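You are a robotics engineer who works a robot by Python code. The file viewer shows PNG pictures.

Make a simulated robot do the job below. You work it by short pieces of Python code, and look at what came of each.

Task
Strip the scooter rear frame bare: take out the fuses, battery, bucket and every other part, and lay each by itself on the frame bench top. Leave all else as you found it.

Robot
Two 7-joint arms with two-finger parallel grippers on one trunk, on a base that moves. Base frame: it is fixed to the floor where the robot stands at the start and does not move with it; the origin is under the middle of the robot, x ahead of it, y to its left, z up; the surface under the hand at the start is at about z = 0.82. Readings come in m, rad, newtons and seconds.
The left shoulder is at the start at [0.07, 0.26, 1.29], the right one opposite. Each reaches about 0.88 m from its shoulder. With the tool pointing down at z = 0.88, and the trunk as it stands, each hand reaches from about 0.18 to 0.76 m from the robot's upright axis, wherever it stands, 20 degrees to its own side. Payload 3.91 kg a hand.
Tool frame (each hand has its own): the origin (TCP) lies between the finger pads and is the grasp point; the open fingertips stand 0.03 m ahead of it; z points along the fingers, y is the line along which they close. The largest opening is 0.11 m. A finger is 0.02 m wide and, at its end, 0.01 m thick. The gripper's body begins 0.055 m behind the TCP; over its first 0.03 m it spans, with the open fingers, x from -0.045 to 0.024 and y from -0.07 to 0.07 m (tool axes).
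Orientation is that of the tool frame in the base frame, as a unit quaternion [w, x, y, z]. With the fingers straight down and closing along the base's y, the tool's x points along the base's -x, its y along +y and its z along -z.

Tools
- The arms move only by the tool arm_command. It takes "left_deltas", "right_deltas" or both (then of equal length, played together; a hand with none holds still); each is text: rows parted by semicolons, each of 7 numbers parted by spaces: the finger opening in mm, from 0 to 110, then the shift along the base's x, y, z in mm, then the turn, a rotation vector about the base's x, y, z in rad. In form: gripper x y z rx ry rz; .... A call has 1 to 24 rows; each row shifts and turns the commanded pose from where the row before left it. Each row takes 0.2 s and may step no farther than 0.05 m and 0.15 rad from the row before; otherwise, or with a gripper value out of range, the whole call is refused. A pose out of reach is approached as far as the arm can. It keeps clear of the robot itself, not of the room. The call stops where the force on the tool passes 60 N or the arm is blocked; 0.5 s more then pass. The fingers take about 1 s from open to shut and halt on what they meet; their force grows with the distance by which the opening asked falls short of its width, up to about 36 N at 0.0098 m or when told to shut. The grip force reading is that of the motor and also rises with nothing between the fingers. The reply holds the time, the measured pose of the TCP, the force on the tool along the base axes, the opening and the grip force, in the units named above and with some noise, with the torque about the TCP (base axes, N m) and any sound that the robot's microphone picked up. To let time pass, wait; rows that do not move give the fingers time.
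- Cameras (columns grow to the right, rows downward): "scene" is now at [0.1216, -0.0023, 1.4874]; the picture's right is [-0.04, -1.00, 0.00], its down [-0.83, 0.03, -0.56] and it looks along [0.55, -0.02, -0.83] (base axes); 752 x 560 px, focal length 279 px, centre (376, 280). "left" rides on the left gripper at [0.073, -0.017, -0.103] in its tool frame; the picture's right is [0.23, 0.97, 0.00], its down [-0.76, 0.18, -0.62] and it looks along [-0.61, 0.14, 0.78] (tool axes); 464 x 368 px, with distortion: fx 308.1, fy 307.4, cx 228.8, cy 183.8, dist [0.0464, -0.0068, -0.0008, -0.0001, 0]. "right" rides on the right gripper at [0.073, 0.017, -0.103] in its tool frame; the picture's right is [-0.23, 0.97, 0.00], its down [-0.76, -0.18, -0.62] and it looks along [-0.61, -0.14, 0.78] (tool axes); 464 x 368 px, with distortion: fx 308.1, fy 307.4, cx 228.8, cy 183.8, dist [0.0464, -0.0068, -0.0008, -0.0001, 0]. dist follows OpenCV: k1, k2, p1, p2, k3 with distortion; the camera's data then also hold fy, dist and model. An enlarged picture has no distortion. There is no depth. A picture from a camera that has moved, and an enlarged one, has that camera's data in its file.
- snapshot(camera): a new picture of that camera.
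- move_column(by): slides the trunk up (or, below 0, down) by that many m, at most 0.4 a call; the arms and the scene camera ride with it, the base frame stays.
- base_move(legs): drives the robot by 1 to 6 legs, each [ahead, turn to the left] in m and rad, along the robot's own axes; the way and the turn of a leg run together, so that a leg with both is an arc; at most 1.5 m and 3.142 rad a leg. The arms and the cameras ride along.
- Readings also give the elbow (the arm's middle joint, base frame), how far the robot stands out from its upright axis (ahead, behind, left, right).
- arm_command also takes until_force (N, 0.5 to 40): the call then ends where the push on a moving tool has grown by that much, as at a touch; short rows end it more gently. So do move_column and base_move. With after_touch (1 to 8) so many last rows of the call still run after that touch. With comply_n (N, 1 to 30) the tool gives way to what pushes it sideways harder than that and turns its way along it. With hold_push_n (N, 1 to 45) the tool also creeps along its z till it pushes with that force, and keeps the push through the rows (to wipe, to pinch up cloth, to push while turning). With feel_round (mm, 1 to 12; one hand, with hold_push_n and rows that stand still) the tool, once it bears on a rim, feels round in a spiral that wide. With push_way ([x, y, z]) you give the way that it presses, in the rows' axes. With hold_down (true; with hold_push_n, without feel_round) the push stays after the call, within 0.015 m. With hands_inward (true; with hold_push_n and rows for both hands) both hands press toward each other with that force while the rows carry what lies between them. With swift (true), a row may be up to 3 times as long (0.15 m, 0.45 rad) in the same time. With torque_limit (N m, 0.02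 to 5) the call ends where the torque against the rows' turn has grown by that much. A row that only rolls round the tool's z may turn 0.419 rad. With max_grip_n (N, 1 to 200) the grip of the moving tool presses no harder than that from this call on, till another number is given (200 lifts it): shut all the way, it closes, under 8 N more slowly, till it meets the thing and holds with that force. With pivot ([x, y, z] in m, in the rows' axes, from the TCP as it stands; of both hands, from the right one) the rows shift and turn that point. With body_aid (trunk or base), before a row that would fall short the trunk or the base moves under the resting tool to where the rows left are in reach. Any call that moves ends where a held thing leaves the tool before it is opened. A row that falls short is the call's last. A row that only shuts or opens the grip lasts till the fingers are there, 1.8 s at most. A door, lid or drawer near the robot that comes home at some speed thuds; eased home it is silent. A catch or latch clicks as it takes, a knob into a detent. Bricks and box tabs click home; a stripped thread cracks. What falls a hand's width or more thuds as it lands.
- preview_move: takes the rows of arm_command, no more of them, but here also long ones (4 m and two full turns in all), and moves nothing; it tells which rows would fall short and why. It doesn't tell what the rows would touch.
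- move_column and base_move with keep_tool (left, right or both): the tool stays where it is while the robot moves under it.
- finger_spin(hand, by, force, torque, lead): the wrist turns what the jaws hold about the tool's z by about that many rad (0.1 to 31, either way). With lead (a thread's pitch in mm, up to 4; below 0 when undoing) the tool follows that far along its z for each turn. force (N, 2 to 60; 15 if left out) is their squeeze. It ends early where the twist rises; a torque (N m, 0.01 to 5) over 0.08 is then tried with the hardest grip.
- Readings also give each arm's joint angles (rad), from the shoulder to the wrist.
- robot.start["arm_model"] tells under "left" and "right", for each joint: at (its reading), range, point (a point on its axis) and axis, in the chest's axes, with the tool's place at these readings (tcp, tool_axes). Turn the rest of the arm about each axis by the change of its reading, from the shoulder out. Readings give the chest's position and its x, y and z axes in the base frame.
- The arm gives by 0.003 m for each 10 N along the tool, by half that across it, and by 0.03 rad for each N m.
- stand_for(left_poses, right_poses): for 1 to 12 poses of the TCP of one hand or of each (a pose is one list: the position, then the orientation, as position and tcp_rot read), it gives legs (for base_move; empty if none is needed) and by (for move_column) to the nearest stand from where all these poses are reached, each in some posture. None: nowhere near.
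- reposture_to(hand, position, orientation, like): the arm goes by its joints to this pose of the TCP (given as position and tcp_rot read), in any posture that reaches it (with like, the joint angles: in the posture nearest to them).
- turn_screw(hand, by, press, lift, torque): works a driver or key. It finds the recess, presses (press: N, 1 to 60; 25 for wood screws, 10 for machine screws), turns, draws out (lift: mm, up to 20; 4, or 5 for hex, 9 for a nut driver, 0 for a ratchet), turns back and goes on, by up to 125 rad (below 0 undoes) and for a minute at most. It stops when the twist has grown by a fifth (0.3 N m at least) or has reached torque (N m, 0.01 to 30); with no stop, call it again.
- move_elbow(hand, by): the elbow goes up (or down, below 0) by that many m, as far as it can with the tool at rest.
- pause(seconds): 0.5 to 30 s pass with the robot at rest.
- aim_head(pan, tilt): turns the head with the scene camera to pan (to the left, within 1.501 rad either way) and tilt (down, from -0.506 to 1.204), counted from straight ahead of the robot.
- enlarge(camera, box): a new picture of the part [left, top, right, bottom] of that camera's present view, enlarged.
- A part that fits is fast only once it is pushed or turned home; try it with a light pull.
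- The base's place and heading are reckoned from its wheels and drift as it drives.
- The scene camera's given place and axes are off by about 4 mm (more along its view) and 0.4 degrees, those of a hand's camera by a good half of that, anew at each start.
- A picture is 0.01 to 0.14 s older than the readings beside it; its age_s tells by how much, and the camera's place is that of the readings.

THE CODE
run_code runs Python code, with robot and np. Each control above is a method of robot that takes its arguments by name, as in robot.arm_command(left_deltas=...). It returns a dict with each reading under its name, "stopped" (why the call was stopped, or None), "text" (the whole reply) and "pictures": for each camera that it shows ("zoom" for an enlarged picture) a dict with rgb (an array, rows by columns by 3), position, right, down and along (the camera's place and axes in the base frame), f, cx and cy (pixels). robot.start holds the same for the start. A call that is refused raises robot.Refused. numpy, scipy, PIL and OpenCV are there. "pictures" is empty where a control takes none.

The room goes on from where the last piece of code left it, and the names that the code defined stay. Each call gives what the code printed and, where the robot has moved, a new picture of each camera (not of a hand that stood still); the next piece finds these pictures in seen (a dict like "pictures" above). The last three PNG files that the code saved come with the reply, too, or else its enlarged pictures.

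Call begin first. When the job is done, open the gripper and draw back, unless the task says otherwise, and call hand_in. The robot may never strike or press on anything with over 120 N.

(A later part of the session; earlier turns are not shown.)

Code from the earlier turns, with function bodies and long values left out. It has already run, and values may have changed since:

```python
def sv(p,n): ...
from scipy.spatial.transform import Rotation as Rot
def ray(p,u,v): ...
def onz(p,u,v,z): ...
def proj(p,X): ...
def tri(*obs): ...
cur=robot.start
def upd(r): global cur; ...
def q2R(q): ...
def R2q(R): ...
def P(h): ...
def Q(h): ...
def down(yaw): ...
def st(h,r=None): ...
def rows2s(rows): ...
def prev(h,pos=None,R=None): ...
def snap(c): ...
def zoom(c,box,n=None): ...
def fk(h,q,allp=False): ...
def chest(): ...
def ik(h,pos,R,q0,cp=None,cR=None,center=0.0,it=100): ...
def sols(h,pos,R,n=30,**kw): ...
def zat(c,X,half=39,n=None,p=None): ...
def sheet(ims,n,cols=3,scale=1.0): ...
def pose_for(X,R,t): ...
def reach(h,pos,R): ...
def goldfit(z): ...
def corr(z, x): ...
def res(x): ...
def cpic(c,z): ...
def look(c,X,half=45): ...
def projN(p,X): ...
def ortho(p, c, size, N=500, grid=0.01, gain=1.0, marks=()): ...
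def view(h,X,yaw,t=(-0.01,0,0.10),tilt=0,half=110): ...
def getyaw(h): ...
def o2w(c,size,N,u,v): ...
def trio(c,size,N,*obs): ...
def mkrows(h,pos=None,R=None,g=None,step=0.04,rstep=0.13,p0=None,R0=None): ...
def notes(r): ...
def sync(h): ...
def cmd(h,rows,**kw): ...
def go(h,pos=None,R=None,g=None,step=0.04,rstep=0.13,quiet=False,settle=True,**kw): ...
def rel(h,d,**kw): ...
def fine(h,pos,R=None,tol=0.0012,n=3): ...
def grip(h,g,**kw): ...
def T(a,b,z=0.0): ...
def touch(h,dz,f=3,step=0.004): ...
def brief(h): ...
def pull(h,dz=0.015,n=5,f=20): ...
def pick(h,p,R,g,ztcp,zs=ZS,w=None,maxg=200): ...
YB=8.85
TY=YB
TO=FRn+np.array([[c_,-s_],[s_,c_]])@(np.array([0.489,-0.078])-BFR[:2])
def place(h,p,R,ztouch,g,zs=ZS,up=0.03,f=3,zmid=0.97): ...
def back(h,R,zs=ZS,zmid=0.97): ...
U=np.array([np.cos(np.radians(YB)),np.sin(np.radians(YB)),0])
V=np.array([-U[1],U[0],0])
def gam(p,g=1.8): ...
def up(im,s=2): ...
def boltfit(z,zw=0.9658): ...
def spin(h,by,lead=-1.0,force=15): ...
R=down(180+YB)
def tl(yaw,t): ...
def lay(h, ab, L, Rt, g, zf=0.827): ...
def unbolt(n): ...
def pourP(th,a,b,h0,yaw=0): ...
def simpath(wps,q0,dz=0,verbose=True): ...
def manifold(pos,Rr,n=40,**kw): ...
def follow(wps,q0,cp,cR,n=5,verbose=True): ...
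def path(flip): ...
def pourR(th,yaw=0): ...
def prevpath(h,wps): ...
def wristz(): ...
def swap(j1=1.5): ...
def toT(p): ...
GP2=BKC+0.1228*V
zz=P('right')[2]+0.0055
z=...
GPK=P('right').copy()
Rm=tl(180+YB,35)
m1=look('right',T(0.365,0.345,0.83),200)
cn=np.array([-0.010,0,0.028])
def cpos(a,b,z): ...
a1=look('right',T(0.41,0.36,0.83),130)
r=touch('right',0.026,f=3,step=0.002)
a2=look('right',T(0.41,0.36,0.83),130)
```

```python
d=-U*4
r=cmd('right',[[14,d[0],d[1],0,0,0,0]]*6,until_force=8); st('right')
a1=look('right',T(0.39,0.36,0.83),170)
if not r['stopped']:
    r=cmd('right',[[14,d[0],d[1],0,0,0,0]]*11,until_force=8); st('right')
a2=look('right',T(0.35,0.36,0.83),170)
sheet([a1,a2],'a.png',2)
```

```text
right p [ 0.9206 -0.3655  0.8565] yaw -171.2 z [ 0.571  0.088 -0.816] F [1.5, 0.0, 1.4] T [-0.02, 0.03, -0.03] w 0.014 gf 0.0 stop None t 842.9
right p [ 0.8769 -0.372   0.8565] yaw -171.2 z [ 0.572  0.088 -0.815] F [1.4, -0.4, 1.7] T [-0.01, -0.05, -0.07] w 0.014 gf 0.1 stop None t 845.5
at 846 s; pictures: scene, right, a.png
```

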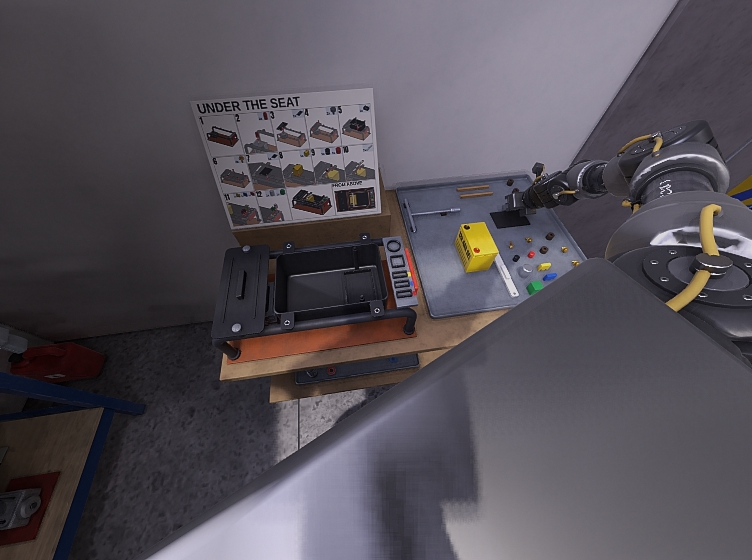

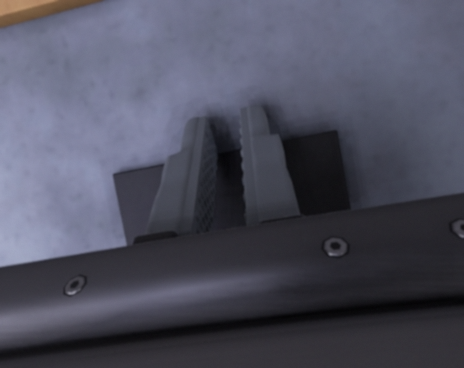

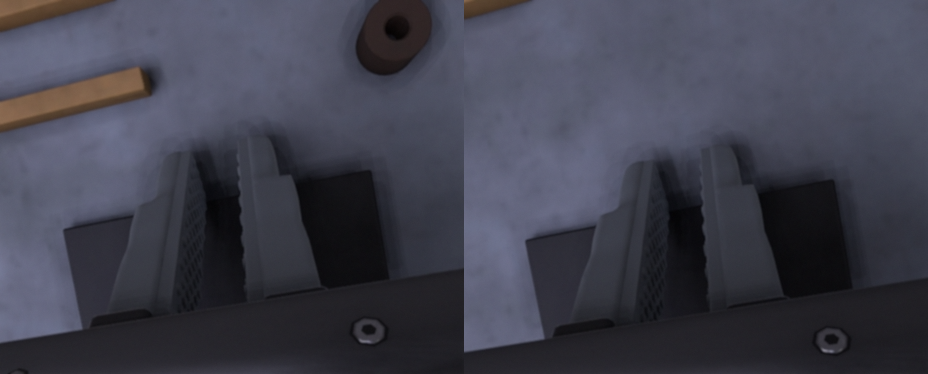

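```python
rel('right',0.006*U+[0,0,0.003],quiet=True); rel('right',[0,0,0.05],quiet=True)
def orthoT(p,a,b,size,z=0.83,N=650,grid=0.02,gain=1.4):
    # top view in tray axes
    c,s_=np.cos(np.radians(TY)),np.sin(np.radians(TY)); M=np.array([[c,s_,0],[-s_,c,0],[0,0,1.]])
    q=dict(p); q['position']=M@(np.array(p['position'])-np.r_[TO,0])
    for k in('right','down','along'): q[k]=M@np.array(p[k])
    return ortho(q,[a,-b,z],size,N=N,grid=grid,gain=gain)
Rv=tl(180+YB,30)
go('right',T(0.24,0.34,1.02),Rv,g=110); m1=cpic('right',snap('right')); m1z=look('right',T(0.27,0.35,0.83),200)
go('right',T(0.28,0.12,1.03),Rv); m2=cpic('right',snap('right'))
sheet([orthoT(m1,0.3,0.35,0.34),orthoT(m2,0.3,0.13,0.34)],'a.png',2)
```

```text
right p [ 0.7812 -0.3721  1.0201] yaw -171.4 z [ 0.491  0.068 -0.868] F [0.4, 0.4, -0.8] T [-0.04, -0.02, -0.02] w 0.1102 gf 0.0 stop None t 849.7
right p [ 0.788  -0.1475  1.0282] yaw -171.4 z [ 0.49   0.076 -0.868] F [-0.4, -0.6, -0.1] T [0.01, -0.01, 0.02] w 0.1102 gf 0.2 stop None t 851.5
at 852 s; pictures: scene, right, a.png
```

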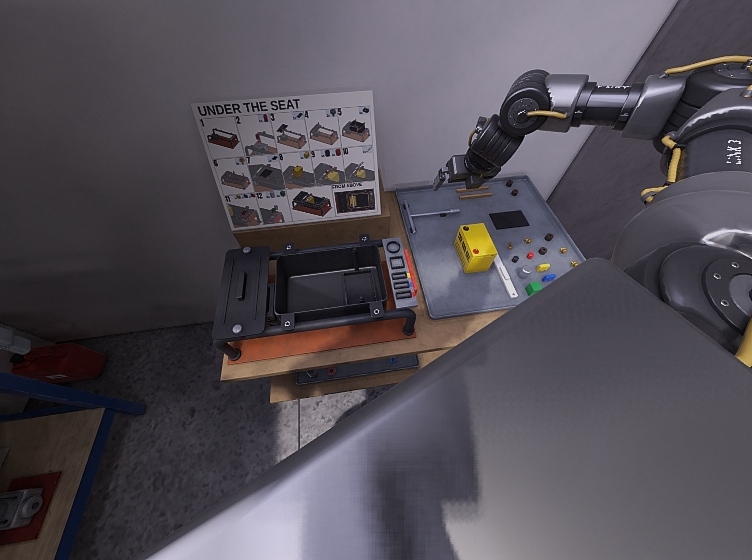

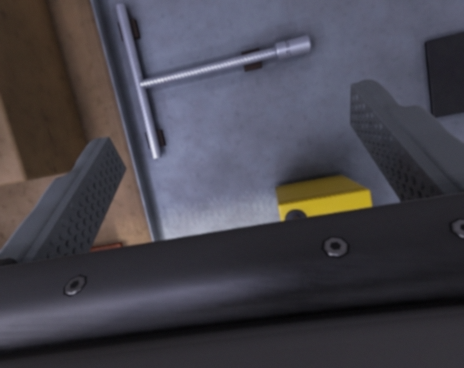

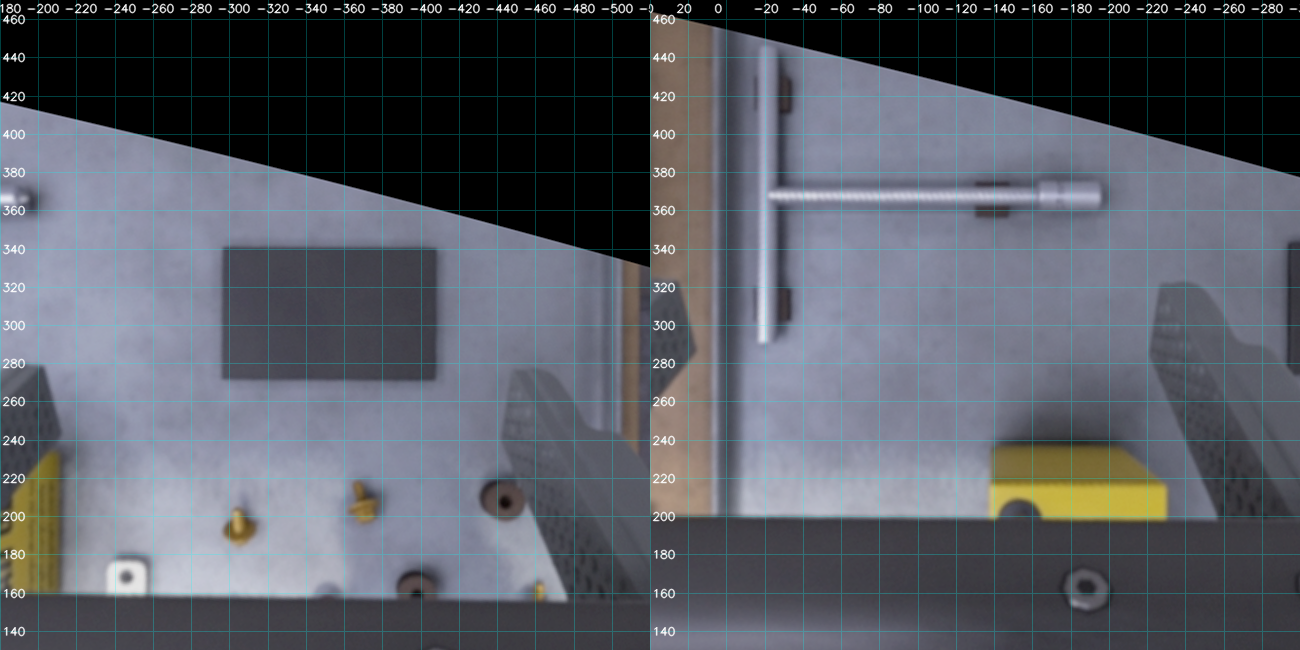

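```python
Rp=down(90+YB)
go('right',T(0.28,0.22,0.98),Rp,g=84)
r=upd(robot.move_column(by=-0.05,keep_tool='right')); sync('right'); print(notes(r),cur['chest position'],cur['right_joint angles'])
t_=prevpath('right',[(T(0.3065,0.345,0.92),Rp),(T(0.3065,0.345,0.85),Rp),(T(0.3065,0.345,0.90),Rp),(T(0.31,0.10,0.90),Rp),(T(0.303,0.10,0.85),Rp)]); print(t_)
assert 'every row' in t_
go('right',T(0.3065,0.345,0.92),Rp); go('right',T(0.3065,0.345,0.87),Rp); fine('right',T(0.3065,0.345,0.87),Rp); print(cur['right_joint angles'],wristz())
r=touch('right',0.022,f=3,step=0.002)
sv(look('right',T(0.3065,0.345,0.83),200),'a.png')
```

```text
right p [ 0.7989 -0.2454  0.9791] yaw 98.9 z [-0.001 -0.002 -1.   ] F [-1.0, 0.3, -1.5] T [0.03, -0.05, 0.02] w 0.084 gf 0.0 stop None t 857.2
[] [0.0613, 0.0383, 1.2618] [1.749, 1.164, -1.944, 1.215, -1.398, 0.138, 0.454]
every row is in reach
right p [ 0.8442 -0.3678  0.9213] yaw 98.9 z [ 0. -0. -1.] F [0.3, 0.2, 0.6] T [0.02, 0.0, -0.02] w 0.084 gf 0.1 stop None t 860.2
right p [ 0.8451 -0.3639  0.8712] yaw 98.8 z [-0.003 -0.    -1.   ] F [0.7, -0.8, -0.3] T [0.0, -0.02, -0.02] w 0.084 gf 0.0 stop None t 861.3
[1.344, 0.899, -2.374, 0.332, -0.942, 0.822, 0.183] [[0.611, -0.259, 1.183], [0.828, -0.311, 1.113], [0.847, -0.365, 1.06]]
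right p [ 0.8473 -0.3646  0.8546] yaw 98.8 z [-0.002  0.001 -1.   ] F [0.7, -0.3, 0.4] T [-0.01, -0.05, 0.01] w 0.0841 gf 0.4 stop stopped in row 9 (right hand): the force on the tool changed by as much as was asked; the commanded pose now lies on the row's line, as far along as the tool got t 864.2
at 864 s; pictures: scene, right, left, a.png
```

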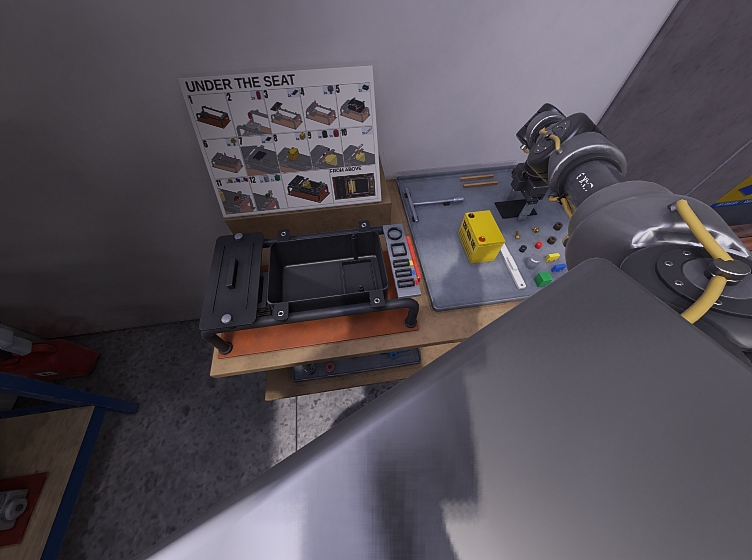

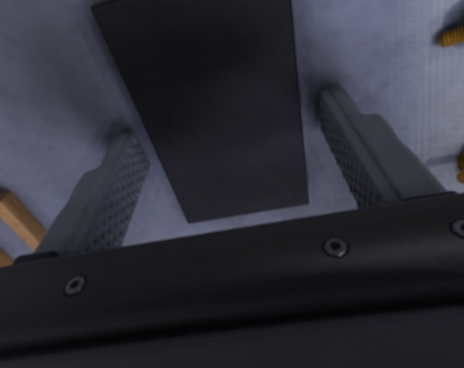

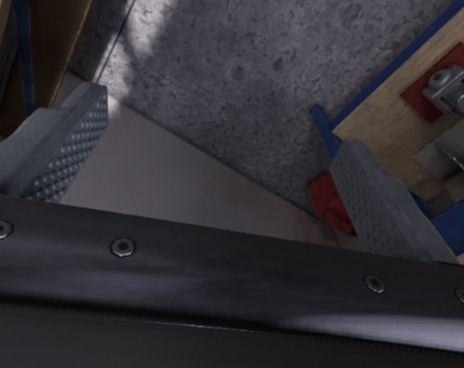

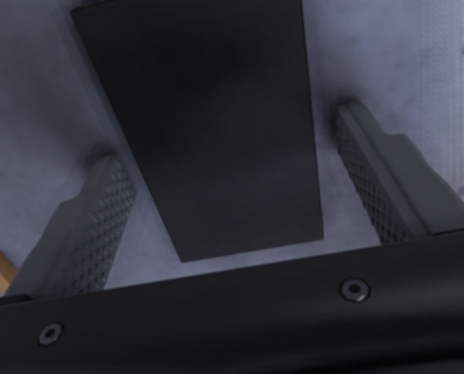

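```python
grip('right',0,max_grip_n=18)
r=pull('right',0.012,n=6,f=10)
sv(look('right',T(0.3065,0.345,0.84),200),'a.png')
zoom('scene',[470,165,570,240],'b.png')
```

```text
right p [ 0.8468 -0.3646  0.8551] yaw 98.8 z [-0.002  0.001 -1.   ] F [0.4, -0.4, 0.3] T [0.01, -0.01, 0.0] w 0.0694 gf 16.4 stop None t 865.9
right [ 0.8477 -0.3653  0.8669] F [0.0, 0.3, 0.4] w 0.0694 gf 16.3
at 868 s; pictures: scene, right, a.png, b.png
```

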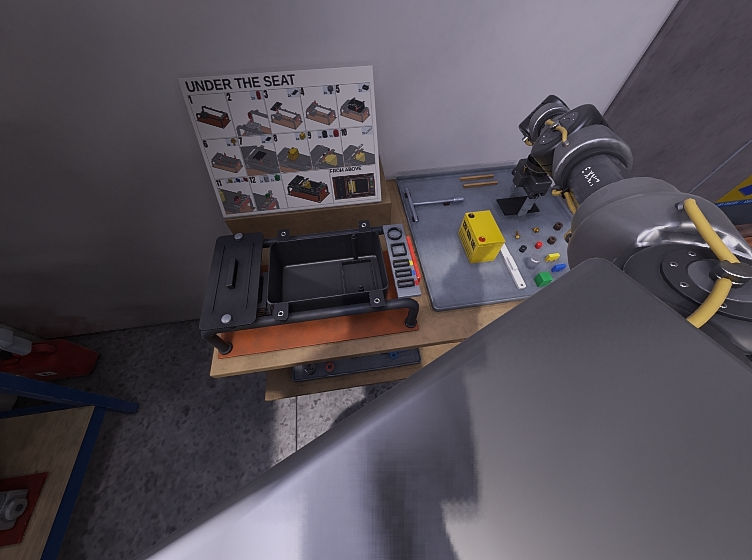

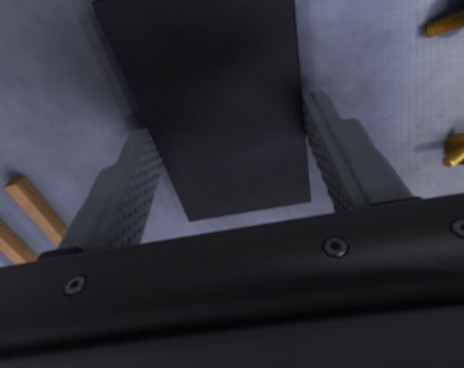

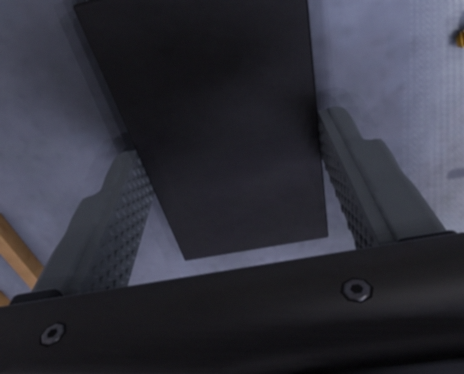

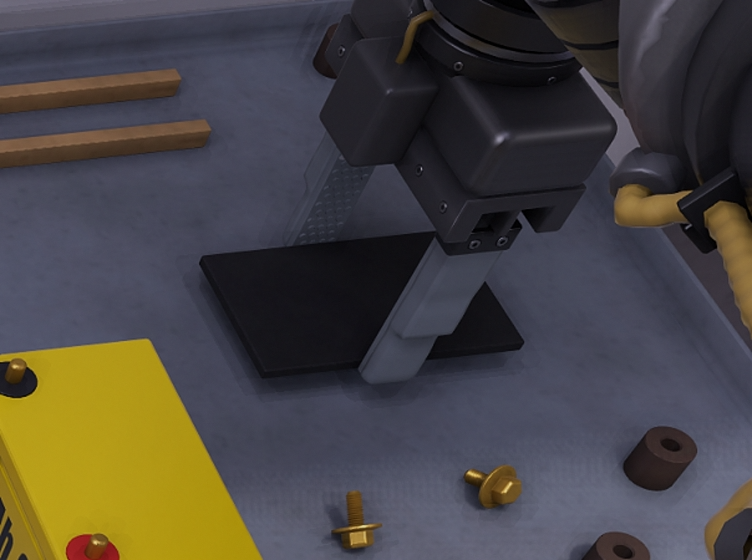

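```python
go('right',T(0.308,0.345,0.89),Rp,step=0.01,quiet=True)
go('right',T(0.308,0.098,0.89),Rp,step=0.015)
go('right',T(0.304,0.098,0.867),Rp,step=0.01); fine('right',T(0.304,0.098,0.867),Rp)
r=touch('right',0.02,f=3,step=0.002)
grip('right',78,max_grip_n=200)
rel('right',[0,0,0.10],step=0.015)
zoom('scene',[385,165,565,300],'b.png')
```

```text
right p [ 0.8117 -0.1214  0.8913] yaw 98.8 z [-0.002  0.001 -1.   ] F [-0.3, -0.8, 0.0] T [0.04, 0.0, -0.01] w 0.0694 gf 16.4 stop None t 872.7
right p [ 0.8068 -0.1199  0.8689] yaw 98.8 z [-0.002  0.001 -1.   ] F [-0.2, -0.5, -0.4] T [-0.01, 0.0, -0.02] w 0.0694 gf 16.4 stop None t 873.8
right p [ 0.8052 -0.1215  0.8537] yaw 98.8 z [-0.002  0.001 -1.   ] F [-0.5, -0.5, -0.5] T [0.01, 0.02, 0.01] w 0.0694 gf 16.7 stop stopped in row 8 (right hand): the force on the tool changed by as much as was asked; the commanded pose now lies on the row's line, as far along as the tool got t 878.3
right p [ 0.8054 -0.1218  0.854 ] yaw 98.8 z [ 0.007 -0.001 -1.   ] F [-0.2, 1.0, -0.2] T [0.0, 0.01, 0.01] w 0.0781 gf 0.6 stop None t 879.4
right p [ 0.8067 -0.1237  0.9547] yaw 98.8 z [ 0.006 -0.002 -1.   ] F [0.5, 0.2, 0.2] T [0.0, 0.02, 0.01] w 0.0781 gf 0.0 stop None t 881.4
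at 881 s; pictures: scene, right, b.png
```

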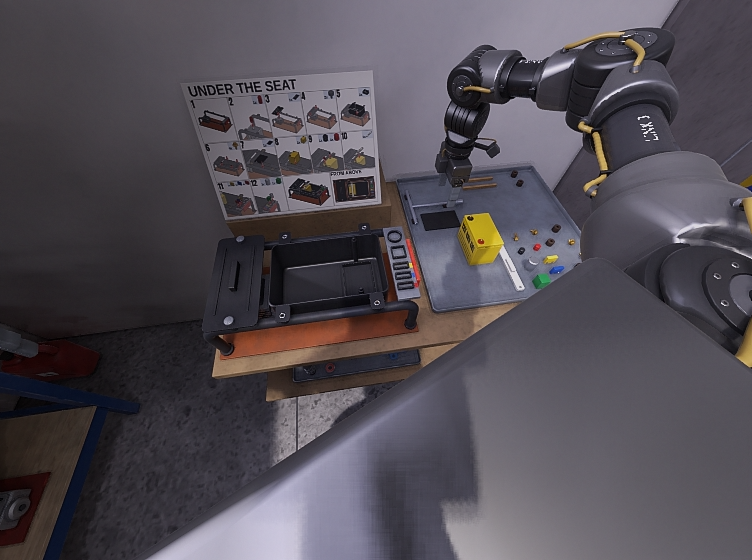

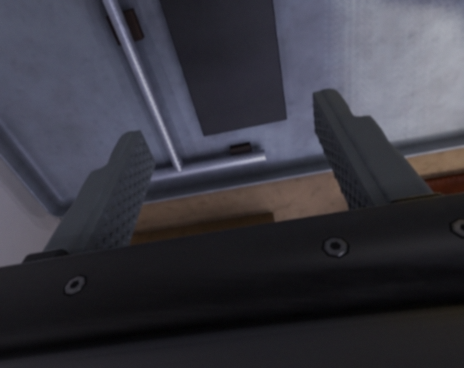

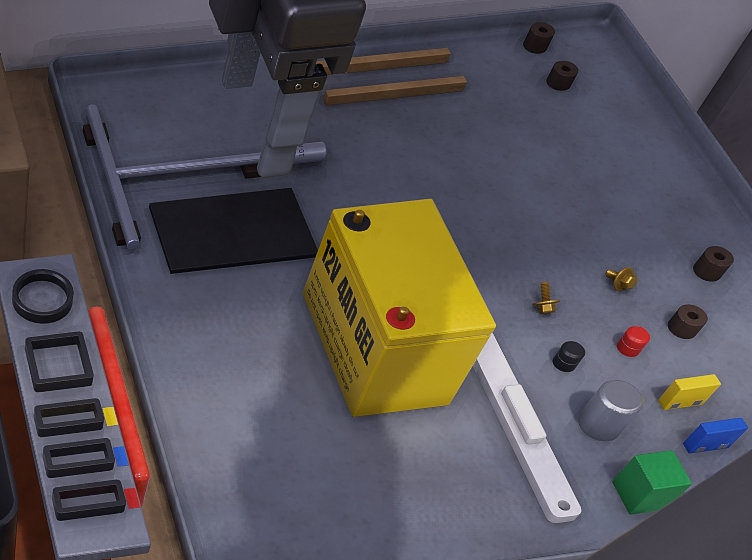

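```python
r=upd(robot.move_column(by=0.11)); sync('right')
go('right',T(0.12,0.0,1.07),R,g=9,quiet=True)
g0=np.array([0.5115,0.3008,0.96])
go('right',[g0[0],g0[1],1.06],R,quiet=True)
go('right',[g0[0],g0[1],1.002],R,quiet=True); fine('right',[g0[0],g0[1],1.002],R,tol=0.0008); st('right')
z=look('right',[g0[0],g0[1],0.961],90)
sheet([gam(z),ortho(z,[g0[0],g0[1],0.961],0.06,N=464,grid=0.005,gain=1.8,marks=[g0,g0-0.02*U,g0+0.02*U])],'a.png',2,1.3)
FW=[(np.r_[g0[:2],0.955],R),(np.r_[g0[:2],1.09],R),(T(0.10,-0.1,1.09),R),(T(0.28,0.20,1.04),R),(T(0.321,0.2335,1.0),R),(T(0.321,0.2335,0.905),R)]
print(prevpath('right',FW),cur['chest position'])
```

```text
OFF by [-0.0004 -0.0002  0.0045]
right p [0.5115 0.3016 1.0033] yaw -171.4 z [-0.006 -0.    -1.   ] F [-0.1, -0.4, -0.8] T [0.03, 0.0, -0.01] w 0.0095 gf 0.1 stop None t 892.9
every row is in reach [0.0594, 0.0382, 1.3775]
at 893 s; pictures: scene, right, left, a.png
```

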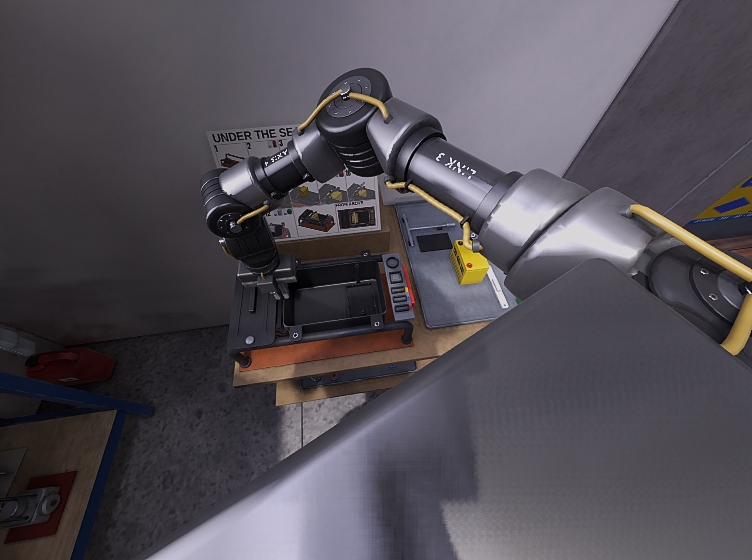

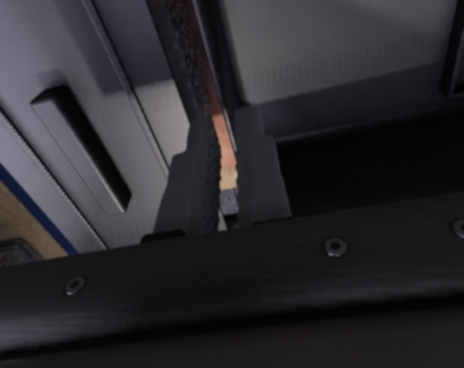

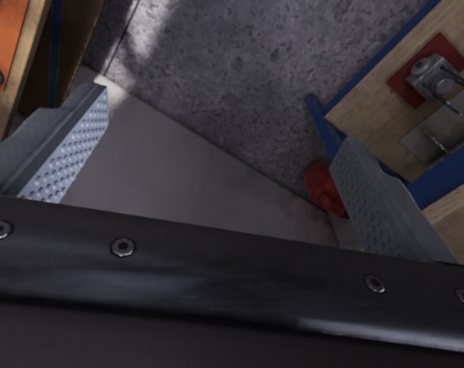

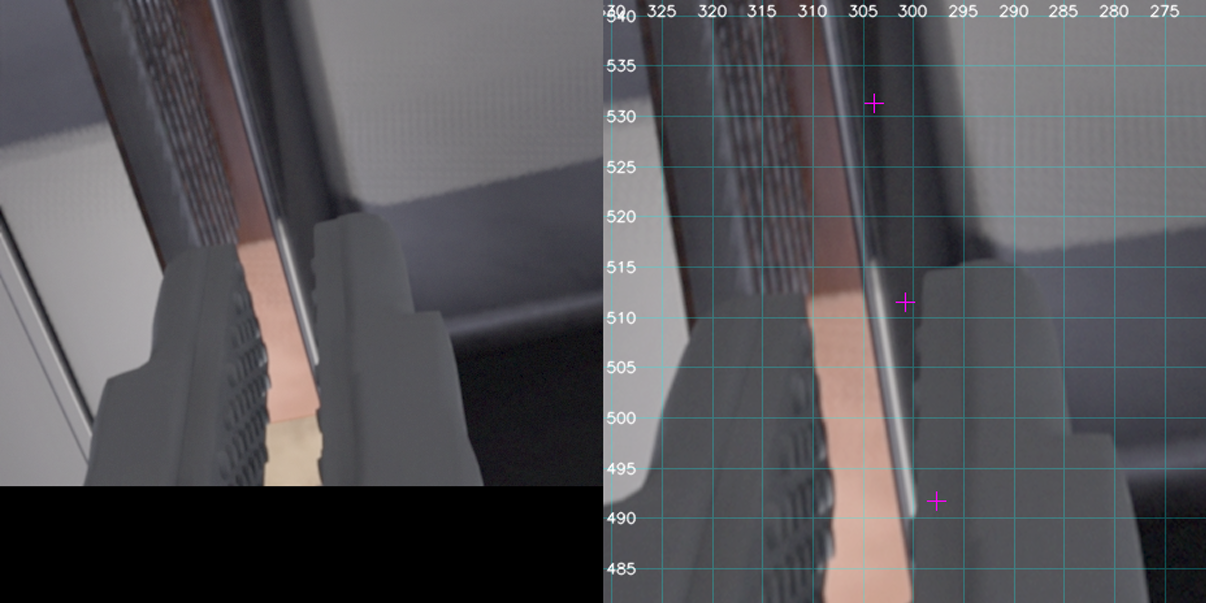

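```python
g1=g0+0.0022*V
go('right',[g1[0],g1[1],0.995],R,quiet=True); fine('right',[g1[0],g1[1],0.995],R,tol=0.0009,n=5); st('right')
r=touch('right',0.038,f=4,step=0.002)
assert P('right')[2]<0.965
if r['stopped']: rel('right',[0,0,0.001])
grip('right',0); zg=P('right')[2]
r=pull('right',0.02,n=10,f=12); assert not r['stopped']
r=cmd('right',[[0,0,0,4,0,0,0]]*22,until_force=6); st('right'); assert not r['stopped']
go('right',[g1[0],g1[1],1.095],R,step=0.01)
sv({'rgb':gam(zoom('scene',[235,205,435,355]),1.4)},'a.png')
```

```text
right p [0.5112 0.303  0.9954] yaw -170.9 z [ 0.002 -0.002 -1.   ] F [0.6, -0.2, 0.1] T [0.01, 0.02, 0.02] w 0.0095 gf 0.0 stop None t 895.0
right p [0.5117 0.3016 0.9578] yaw -170.9 z [ 0.002 -0.002 -1.   ] F [-0.3, -0.4, 0.3] T [-0.01, 0.0, 0.01] w 0.0095 gf 0.0 stop None t 899.2
right p [0.5117 0.3013 0.9577] yaw -170.9 z [ 0.002  0.004 -1.   ] F [0.6, -0.6, -0.4] T [-0.16, -0.01, -0.02] w 0.0025 gf 36.0 stop None t 900.3
right [0.5122 0.3033 0.977 ] F [-0.2, -0.6, -5.3] w 0.0025 gf 36.2 
right p [0.5132 0.3028 1.0652] yaw -170.9 z [-0.004  0.006 -1.   ] F [-0.5, 0.4, -5.7] T [0.68, 0.09, -0.03] w 0.0025 gf 36.2 stop None t 908.6
right p [0.5131 0.3027 1.0953] yaw -171.1 z [-0.004  0.006 -1.   ] F [-1.3, 0.6, -5.3] T [0.65, 0.06, 0.02] w 0.0025 gf 35.9 stop None t 909.8
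at 910 s; pictures: scene, right, a.png
```

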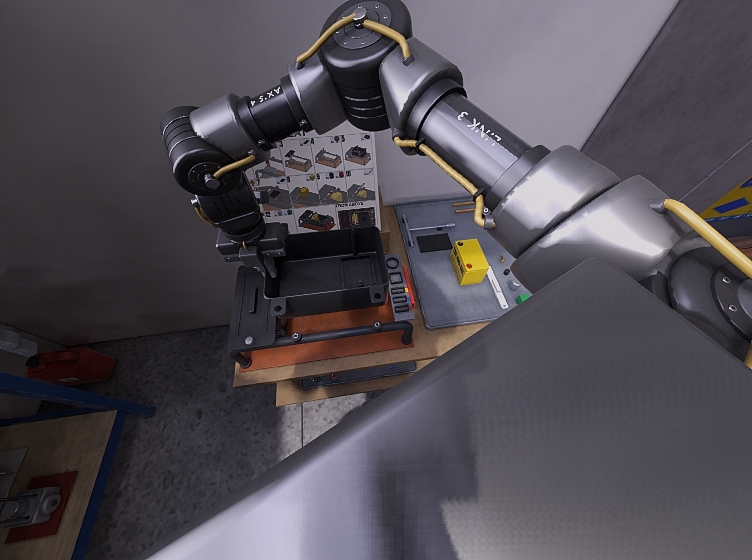

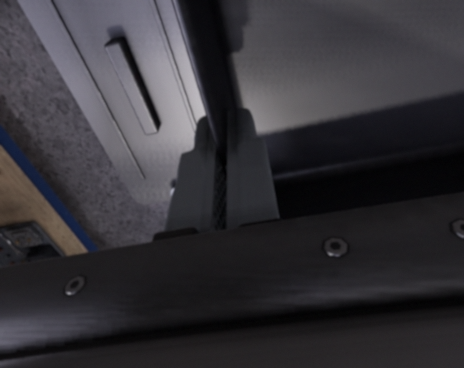

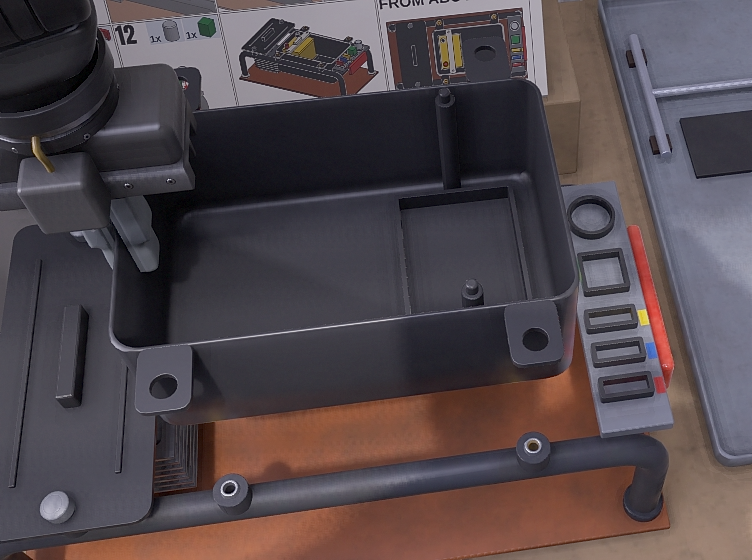

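```python
for p1 in [T(0.10,-0.1,1.09),T(0.28,0.20,1.05),T(0.321,0.2335,1.03),T(0.321,0.2335,0.95)]:
    r=go('right',p1,R,step=0.014,rstep=0.06)
    assert not(r['stopped'] or notes(r) or cur['right_width']>0.0045)
fine('right',T(0.321,0.2335,0.95),R); st('right'); print(toT(P('right')),cur['right_joint angles'])
sv({'rgb':gam(zoom('scene',[420,165,590,295]),1.3)},'a.png')
```

```text
right p [0.5727 0.0419 1.0911] yaw -171.1 z [-0.006  0.002 -1.   ] F [-0.3, 0.9, -5.8] T [0.69, 0.07, 0.02] w 0.0025 gf 36.0 stop None t 914.5
right p [ 0.7975 -0.2258  1.0523] yaw -171.4 z [-0.004 -0.    -1.   ] F [0.5, 0.4, -5.3] T [0.71, 0.12, 0.02] w 0.0025 gf 36.3 stop None t 921.1
right p [ 0.843  -0.2522  1.0322] yaw -171.4 z [-0.004 -0.    -1.   ] F [-0.1, 0.8, -5.5] T [0.68, 0.1, 0.03] w 0.0025 gf 36.2 stop None t 923.3
right p [ 0.843  -0.2516  0.9506] yaw -171.4 z [-0.004 -0.    -1.   ] F [0.3, -0.6, -5.6] T [0.69, 0.08, -0.02] w 0.0025 gf 36.3 stop None t 925.0
right p [ 0.8431 -0.2521  0.9509] yaw -171.4 z [-0.004  0.002 -1.   ] F [-0.7, 0.1, -5.5] T [0.69, 0.13, 0.03] w 0.0025 gf 35.7 stop None t 926.4
[0.3205 0.233  0.9509] [1.419, 0.892, -2.213, 0.717, -0.944, 0.473, -1.147]
at 926 s; pictures: scene, right, a.png
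```

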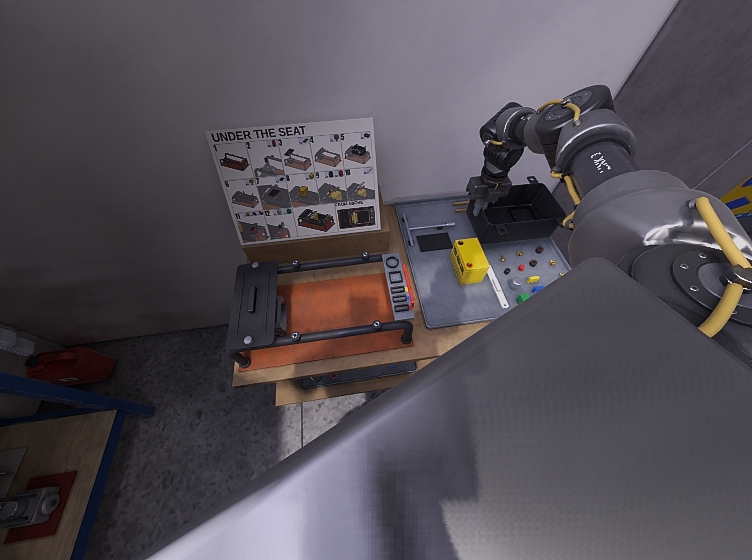

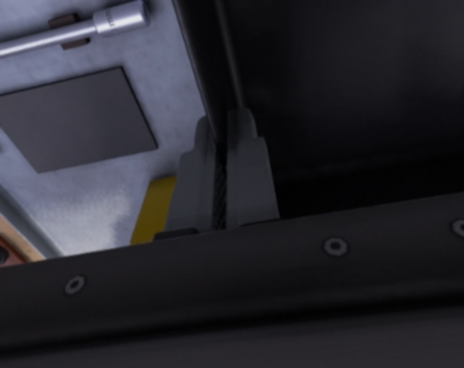

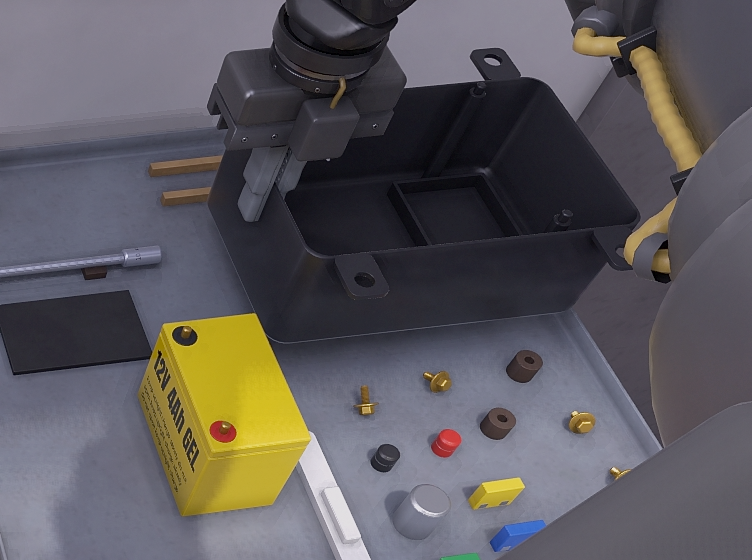

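```python
r=touch('right',0.045,f=2.5,step=0.002)
sv({'rgb':gam(zoom('scene',[420,165,590,295]),1.3)},'a.png')
```

```text
right p [ 0.8434 -0.2522  0.9131] yaw -171.4 z [ 0.002 -0.004 -1.   ] F [0.2, -0.5, -3.5] T [0.59, -0.02, 0.01] w 0.0025 gf 35.4 stop stopped in row 21 (right hand): the force on the tool changed by as much as was asked; the commanded pose now lies on the row's line, as far along as the tool got t 931.2
at 931 s; pictures: scene, right, a.png
```

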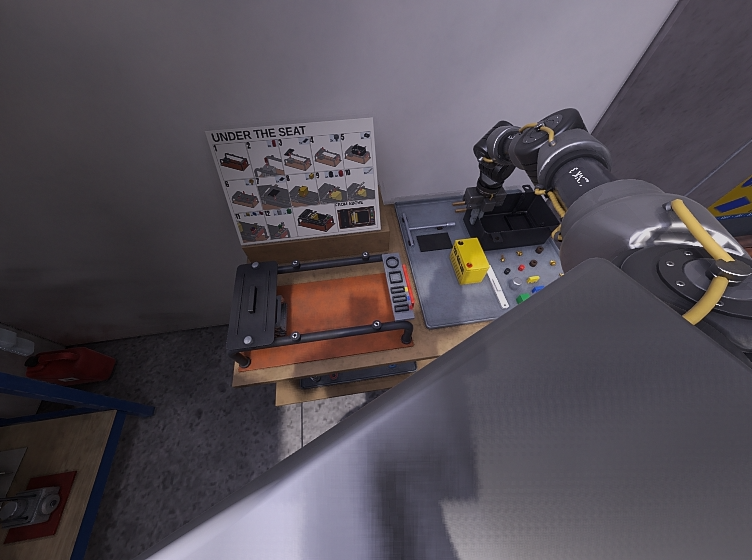

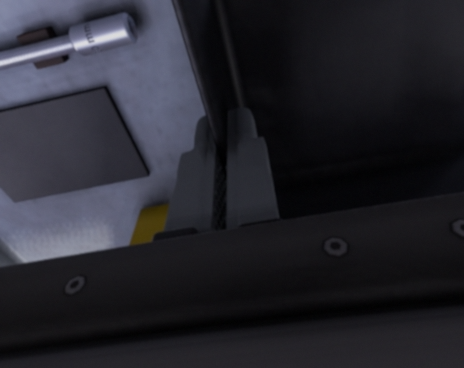

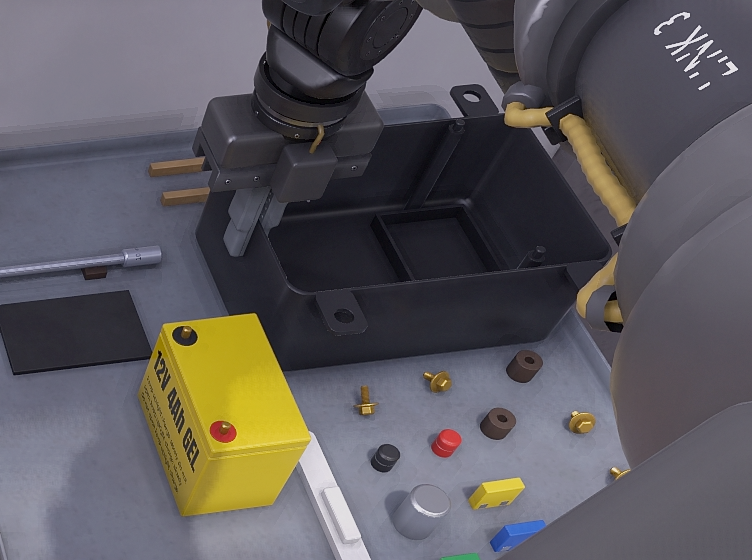

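```python
rel('right',[0,0,-0.001])
grip('right',14)
r=cmd('right',[[14,0,0,4,0,0,0]]*12,until_force=4); st('right')
go('right',T(0.28,0.22,1.03),R,g=110,quiet=True)
go('right',T(0.30,0.35,1.10),Rv); m1=cpic('right',snap('right')); sv({'rgb':up(gam(m1,1.5))},'b.png')
go('right',T(0.12,0.05,1.08),R,quiet=True)
sv({'rgb':gam(zoom('scene',[420,165,590,295]),1.3)},'a.png')
q0=np.array(cur['right_joint angles']); print(q0)
tg={'pinF':[0.394,0.357,1.0],'pinB':[0.607,0.39,1.0],'pinBhi':[0.607,0.39,1.08],'cov':[0.5,0.372,0.95],'covhi':[0.5,0.372,1.08],'mid':T(0.1,-0.1,1.07),'t1':T(0.128,0.065,0.865),'t2':T(0.035,0.16,0.865),'t3':T(0.08,0.18,0.865),'t4':T(0.128,0.065,1.05)}
print(list(tg))
for ang in (32,37,42,47):
    cR=Rot.from_euler('z',ang,degrees=True).as_matrix(); out=[]
    for n,pp in tg.items():
        q,e,m,el=ik('right',pp,R,[1.5,0.2,-1.9,1.2,-1.1,0.1,-0.5],cp=np.array([0.06,0.038,1.37]),cR=cR,center=0.3,it=60)
        out.append('%5.2f'%m.min() if e<1e-3 else '  -- ')
    print(ang,' '.join(out))
```

```text
right p [ 0.8434 -0.2513  0.9148] yaw -171.4 z [ 0.002 -0.002 -1.   ] F [-0.5, 0.3, -0.9] T [0.59, -0.13, 0.01] w 0.0025 gf 35.5 stop None t 931.8
right p [ 0.8427 -0.2508  0.9144] yaw -171.4 z [ 0.    -0.004 -1.   ] F [0.4, 0.0, -1.1] T [0.0, -0.01, -0.02] w 0.0139 gf 0.0 stop None t 934.1
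right p [ 0.843  -0.2513  0.9594] yaw -171.4 z [-0.002  0.006 -1.   ] F [0.3, 0.9, 0.5] T [0.0, -0.01, -0.03] w 0.0139 gf 0.1 stop None t 937.5
right p [ 0.8399 -0.3711  1.0976] yaw -170.8 z [ 0.493  0.086 -0.866] F [-0.5, -0.9, 0.1] T [0.02, 0.01, -0.03] w 0.1093 gf 0.0 stop None t 941.2
  OFF by [ 0.0004  0.001  -0.0042]
[ 1.801  1.121 -2.032  2.149 -1.302 -0.052 -0.166]
['pinF', 'pinB', 'pinBhi', 'cov', 'covhi', 'mid', 't1', 't2', 't3', 't4']
32  0.11   --   0.02  0.13  0.17  0.25  0.41  0.58  0.56  0.15
37  0.22  0.15  0.22  0.25  0.28  0.22  0.45  0.54  0.69  0.11
42  0.29  0.23  0.23  0.27  0.29  0.19  0.52  0.52  0.66  0.06
47  0.30  0.25  0.25  0.29  0.29  0.14  0.64  0.51  0.64  0.13
at 944 s; pictures: scene, right, b.png, a.png
```

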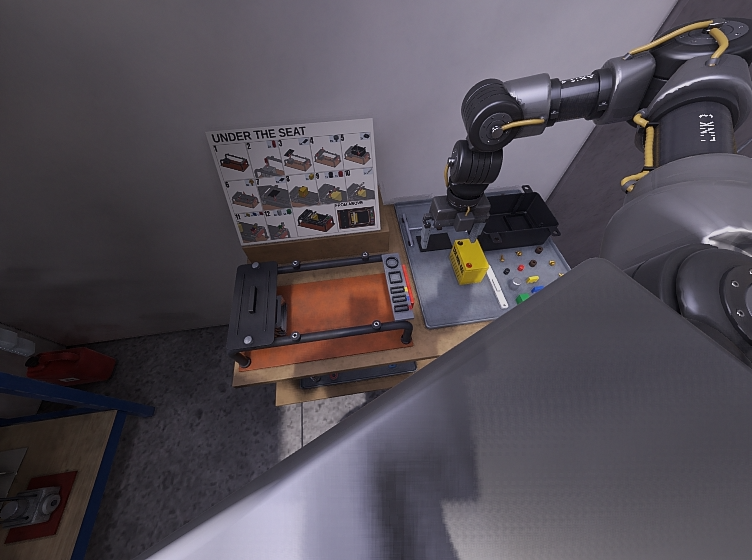

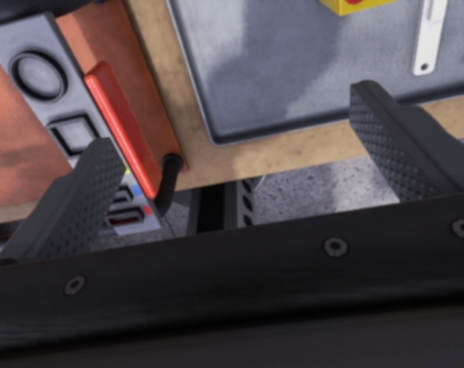

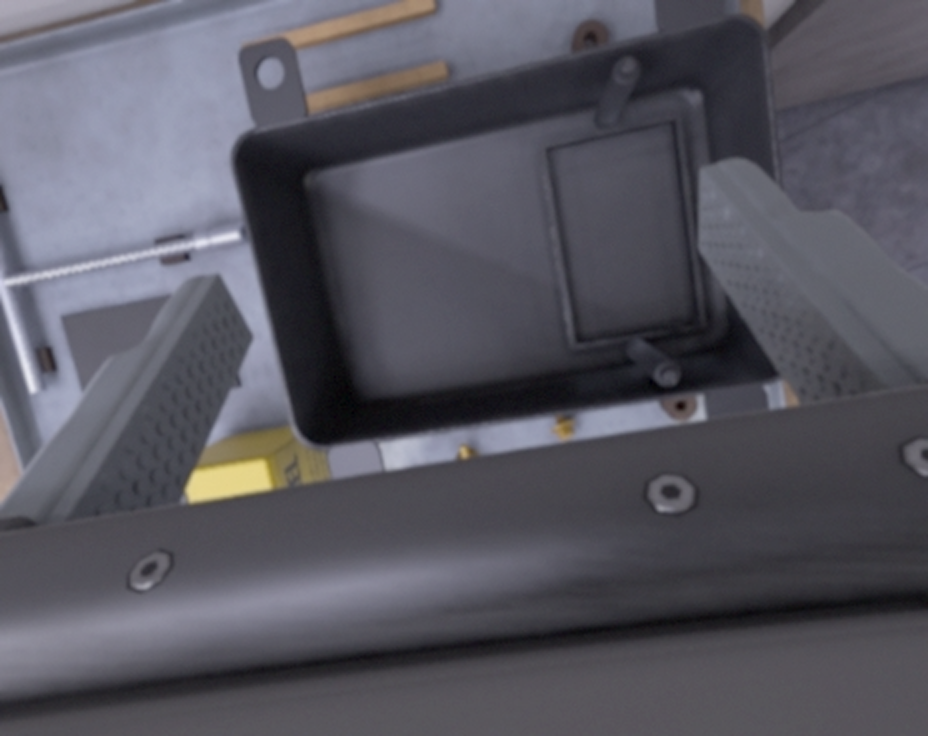

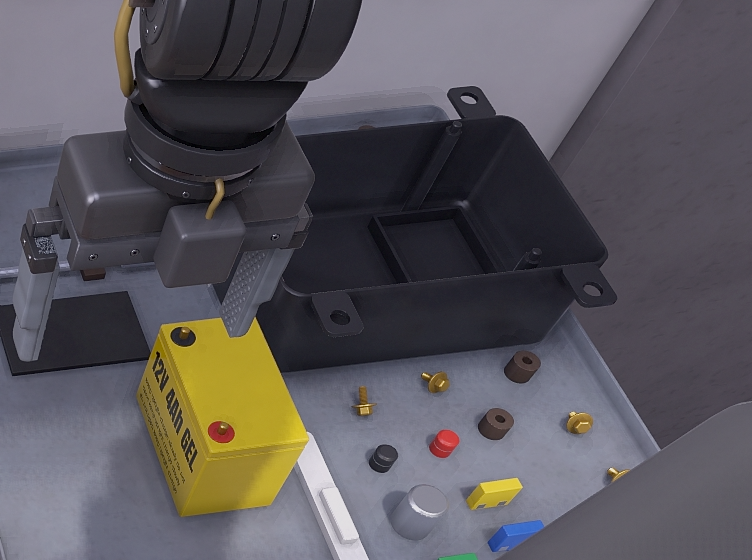

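```python
r=upd(robot.base_move(legs=[[0,0.11]])); print(notes(r),r['robot x, y, heading']); sync('right'); sync('left')
go('right',[0.55,0.15,1.09],R,quiet=True)
pF=np.array([0.394,0.357,0.973]); pB=np.array([0.607,0.39,0.973]); cR_=np.array([0.5,0.372,0.978])
obs={}
for n,X in [('F',pF),('C',cR_),('B',pB)]:
    ys=(128.85,278.85) if n!='C' else (278.85,128.85)
    obs[n]=[view('right',X,y,t=(0.0,0,0.095),half=(60 if n!='C' else 110)) for y in ys]
sheet([ortho(v,X,0.05,N=400,grid=0.005,gain=1.4) for n,X in [('F',pF),('B',pB)] for v in obs[n] if v],'a.png',2)
sheet([ortho(v,cR_,0.12,N=600,grid=0.01,gain=1.8) for v in obs['C'] if v],'b.png',2)
```

```text
[] [0.0626, 0.0414, 0.67]
  OFF by [ 0.0008 -0.0059 -0.0031]
  OFF by [ 0.0038 -0.0009  0.001 ]
at 970 s; pictures: scene, right, left, a.png, b.png
```

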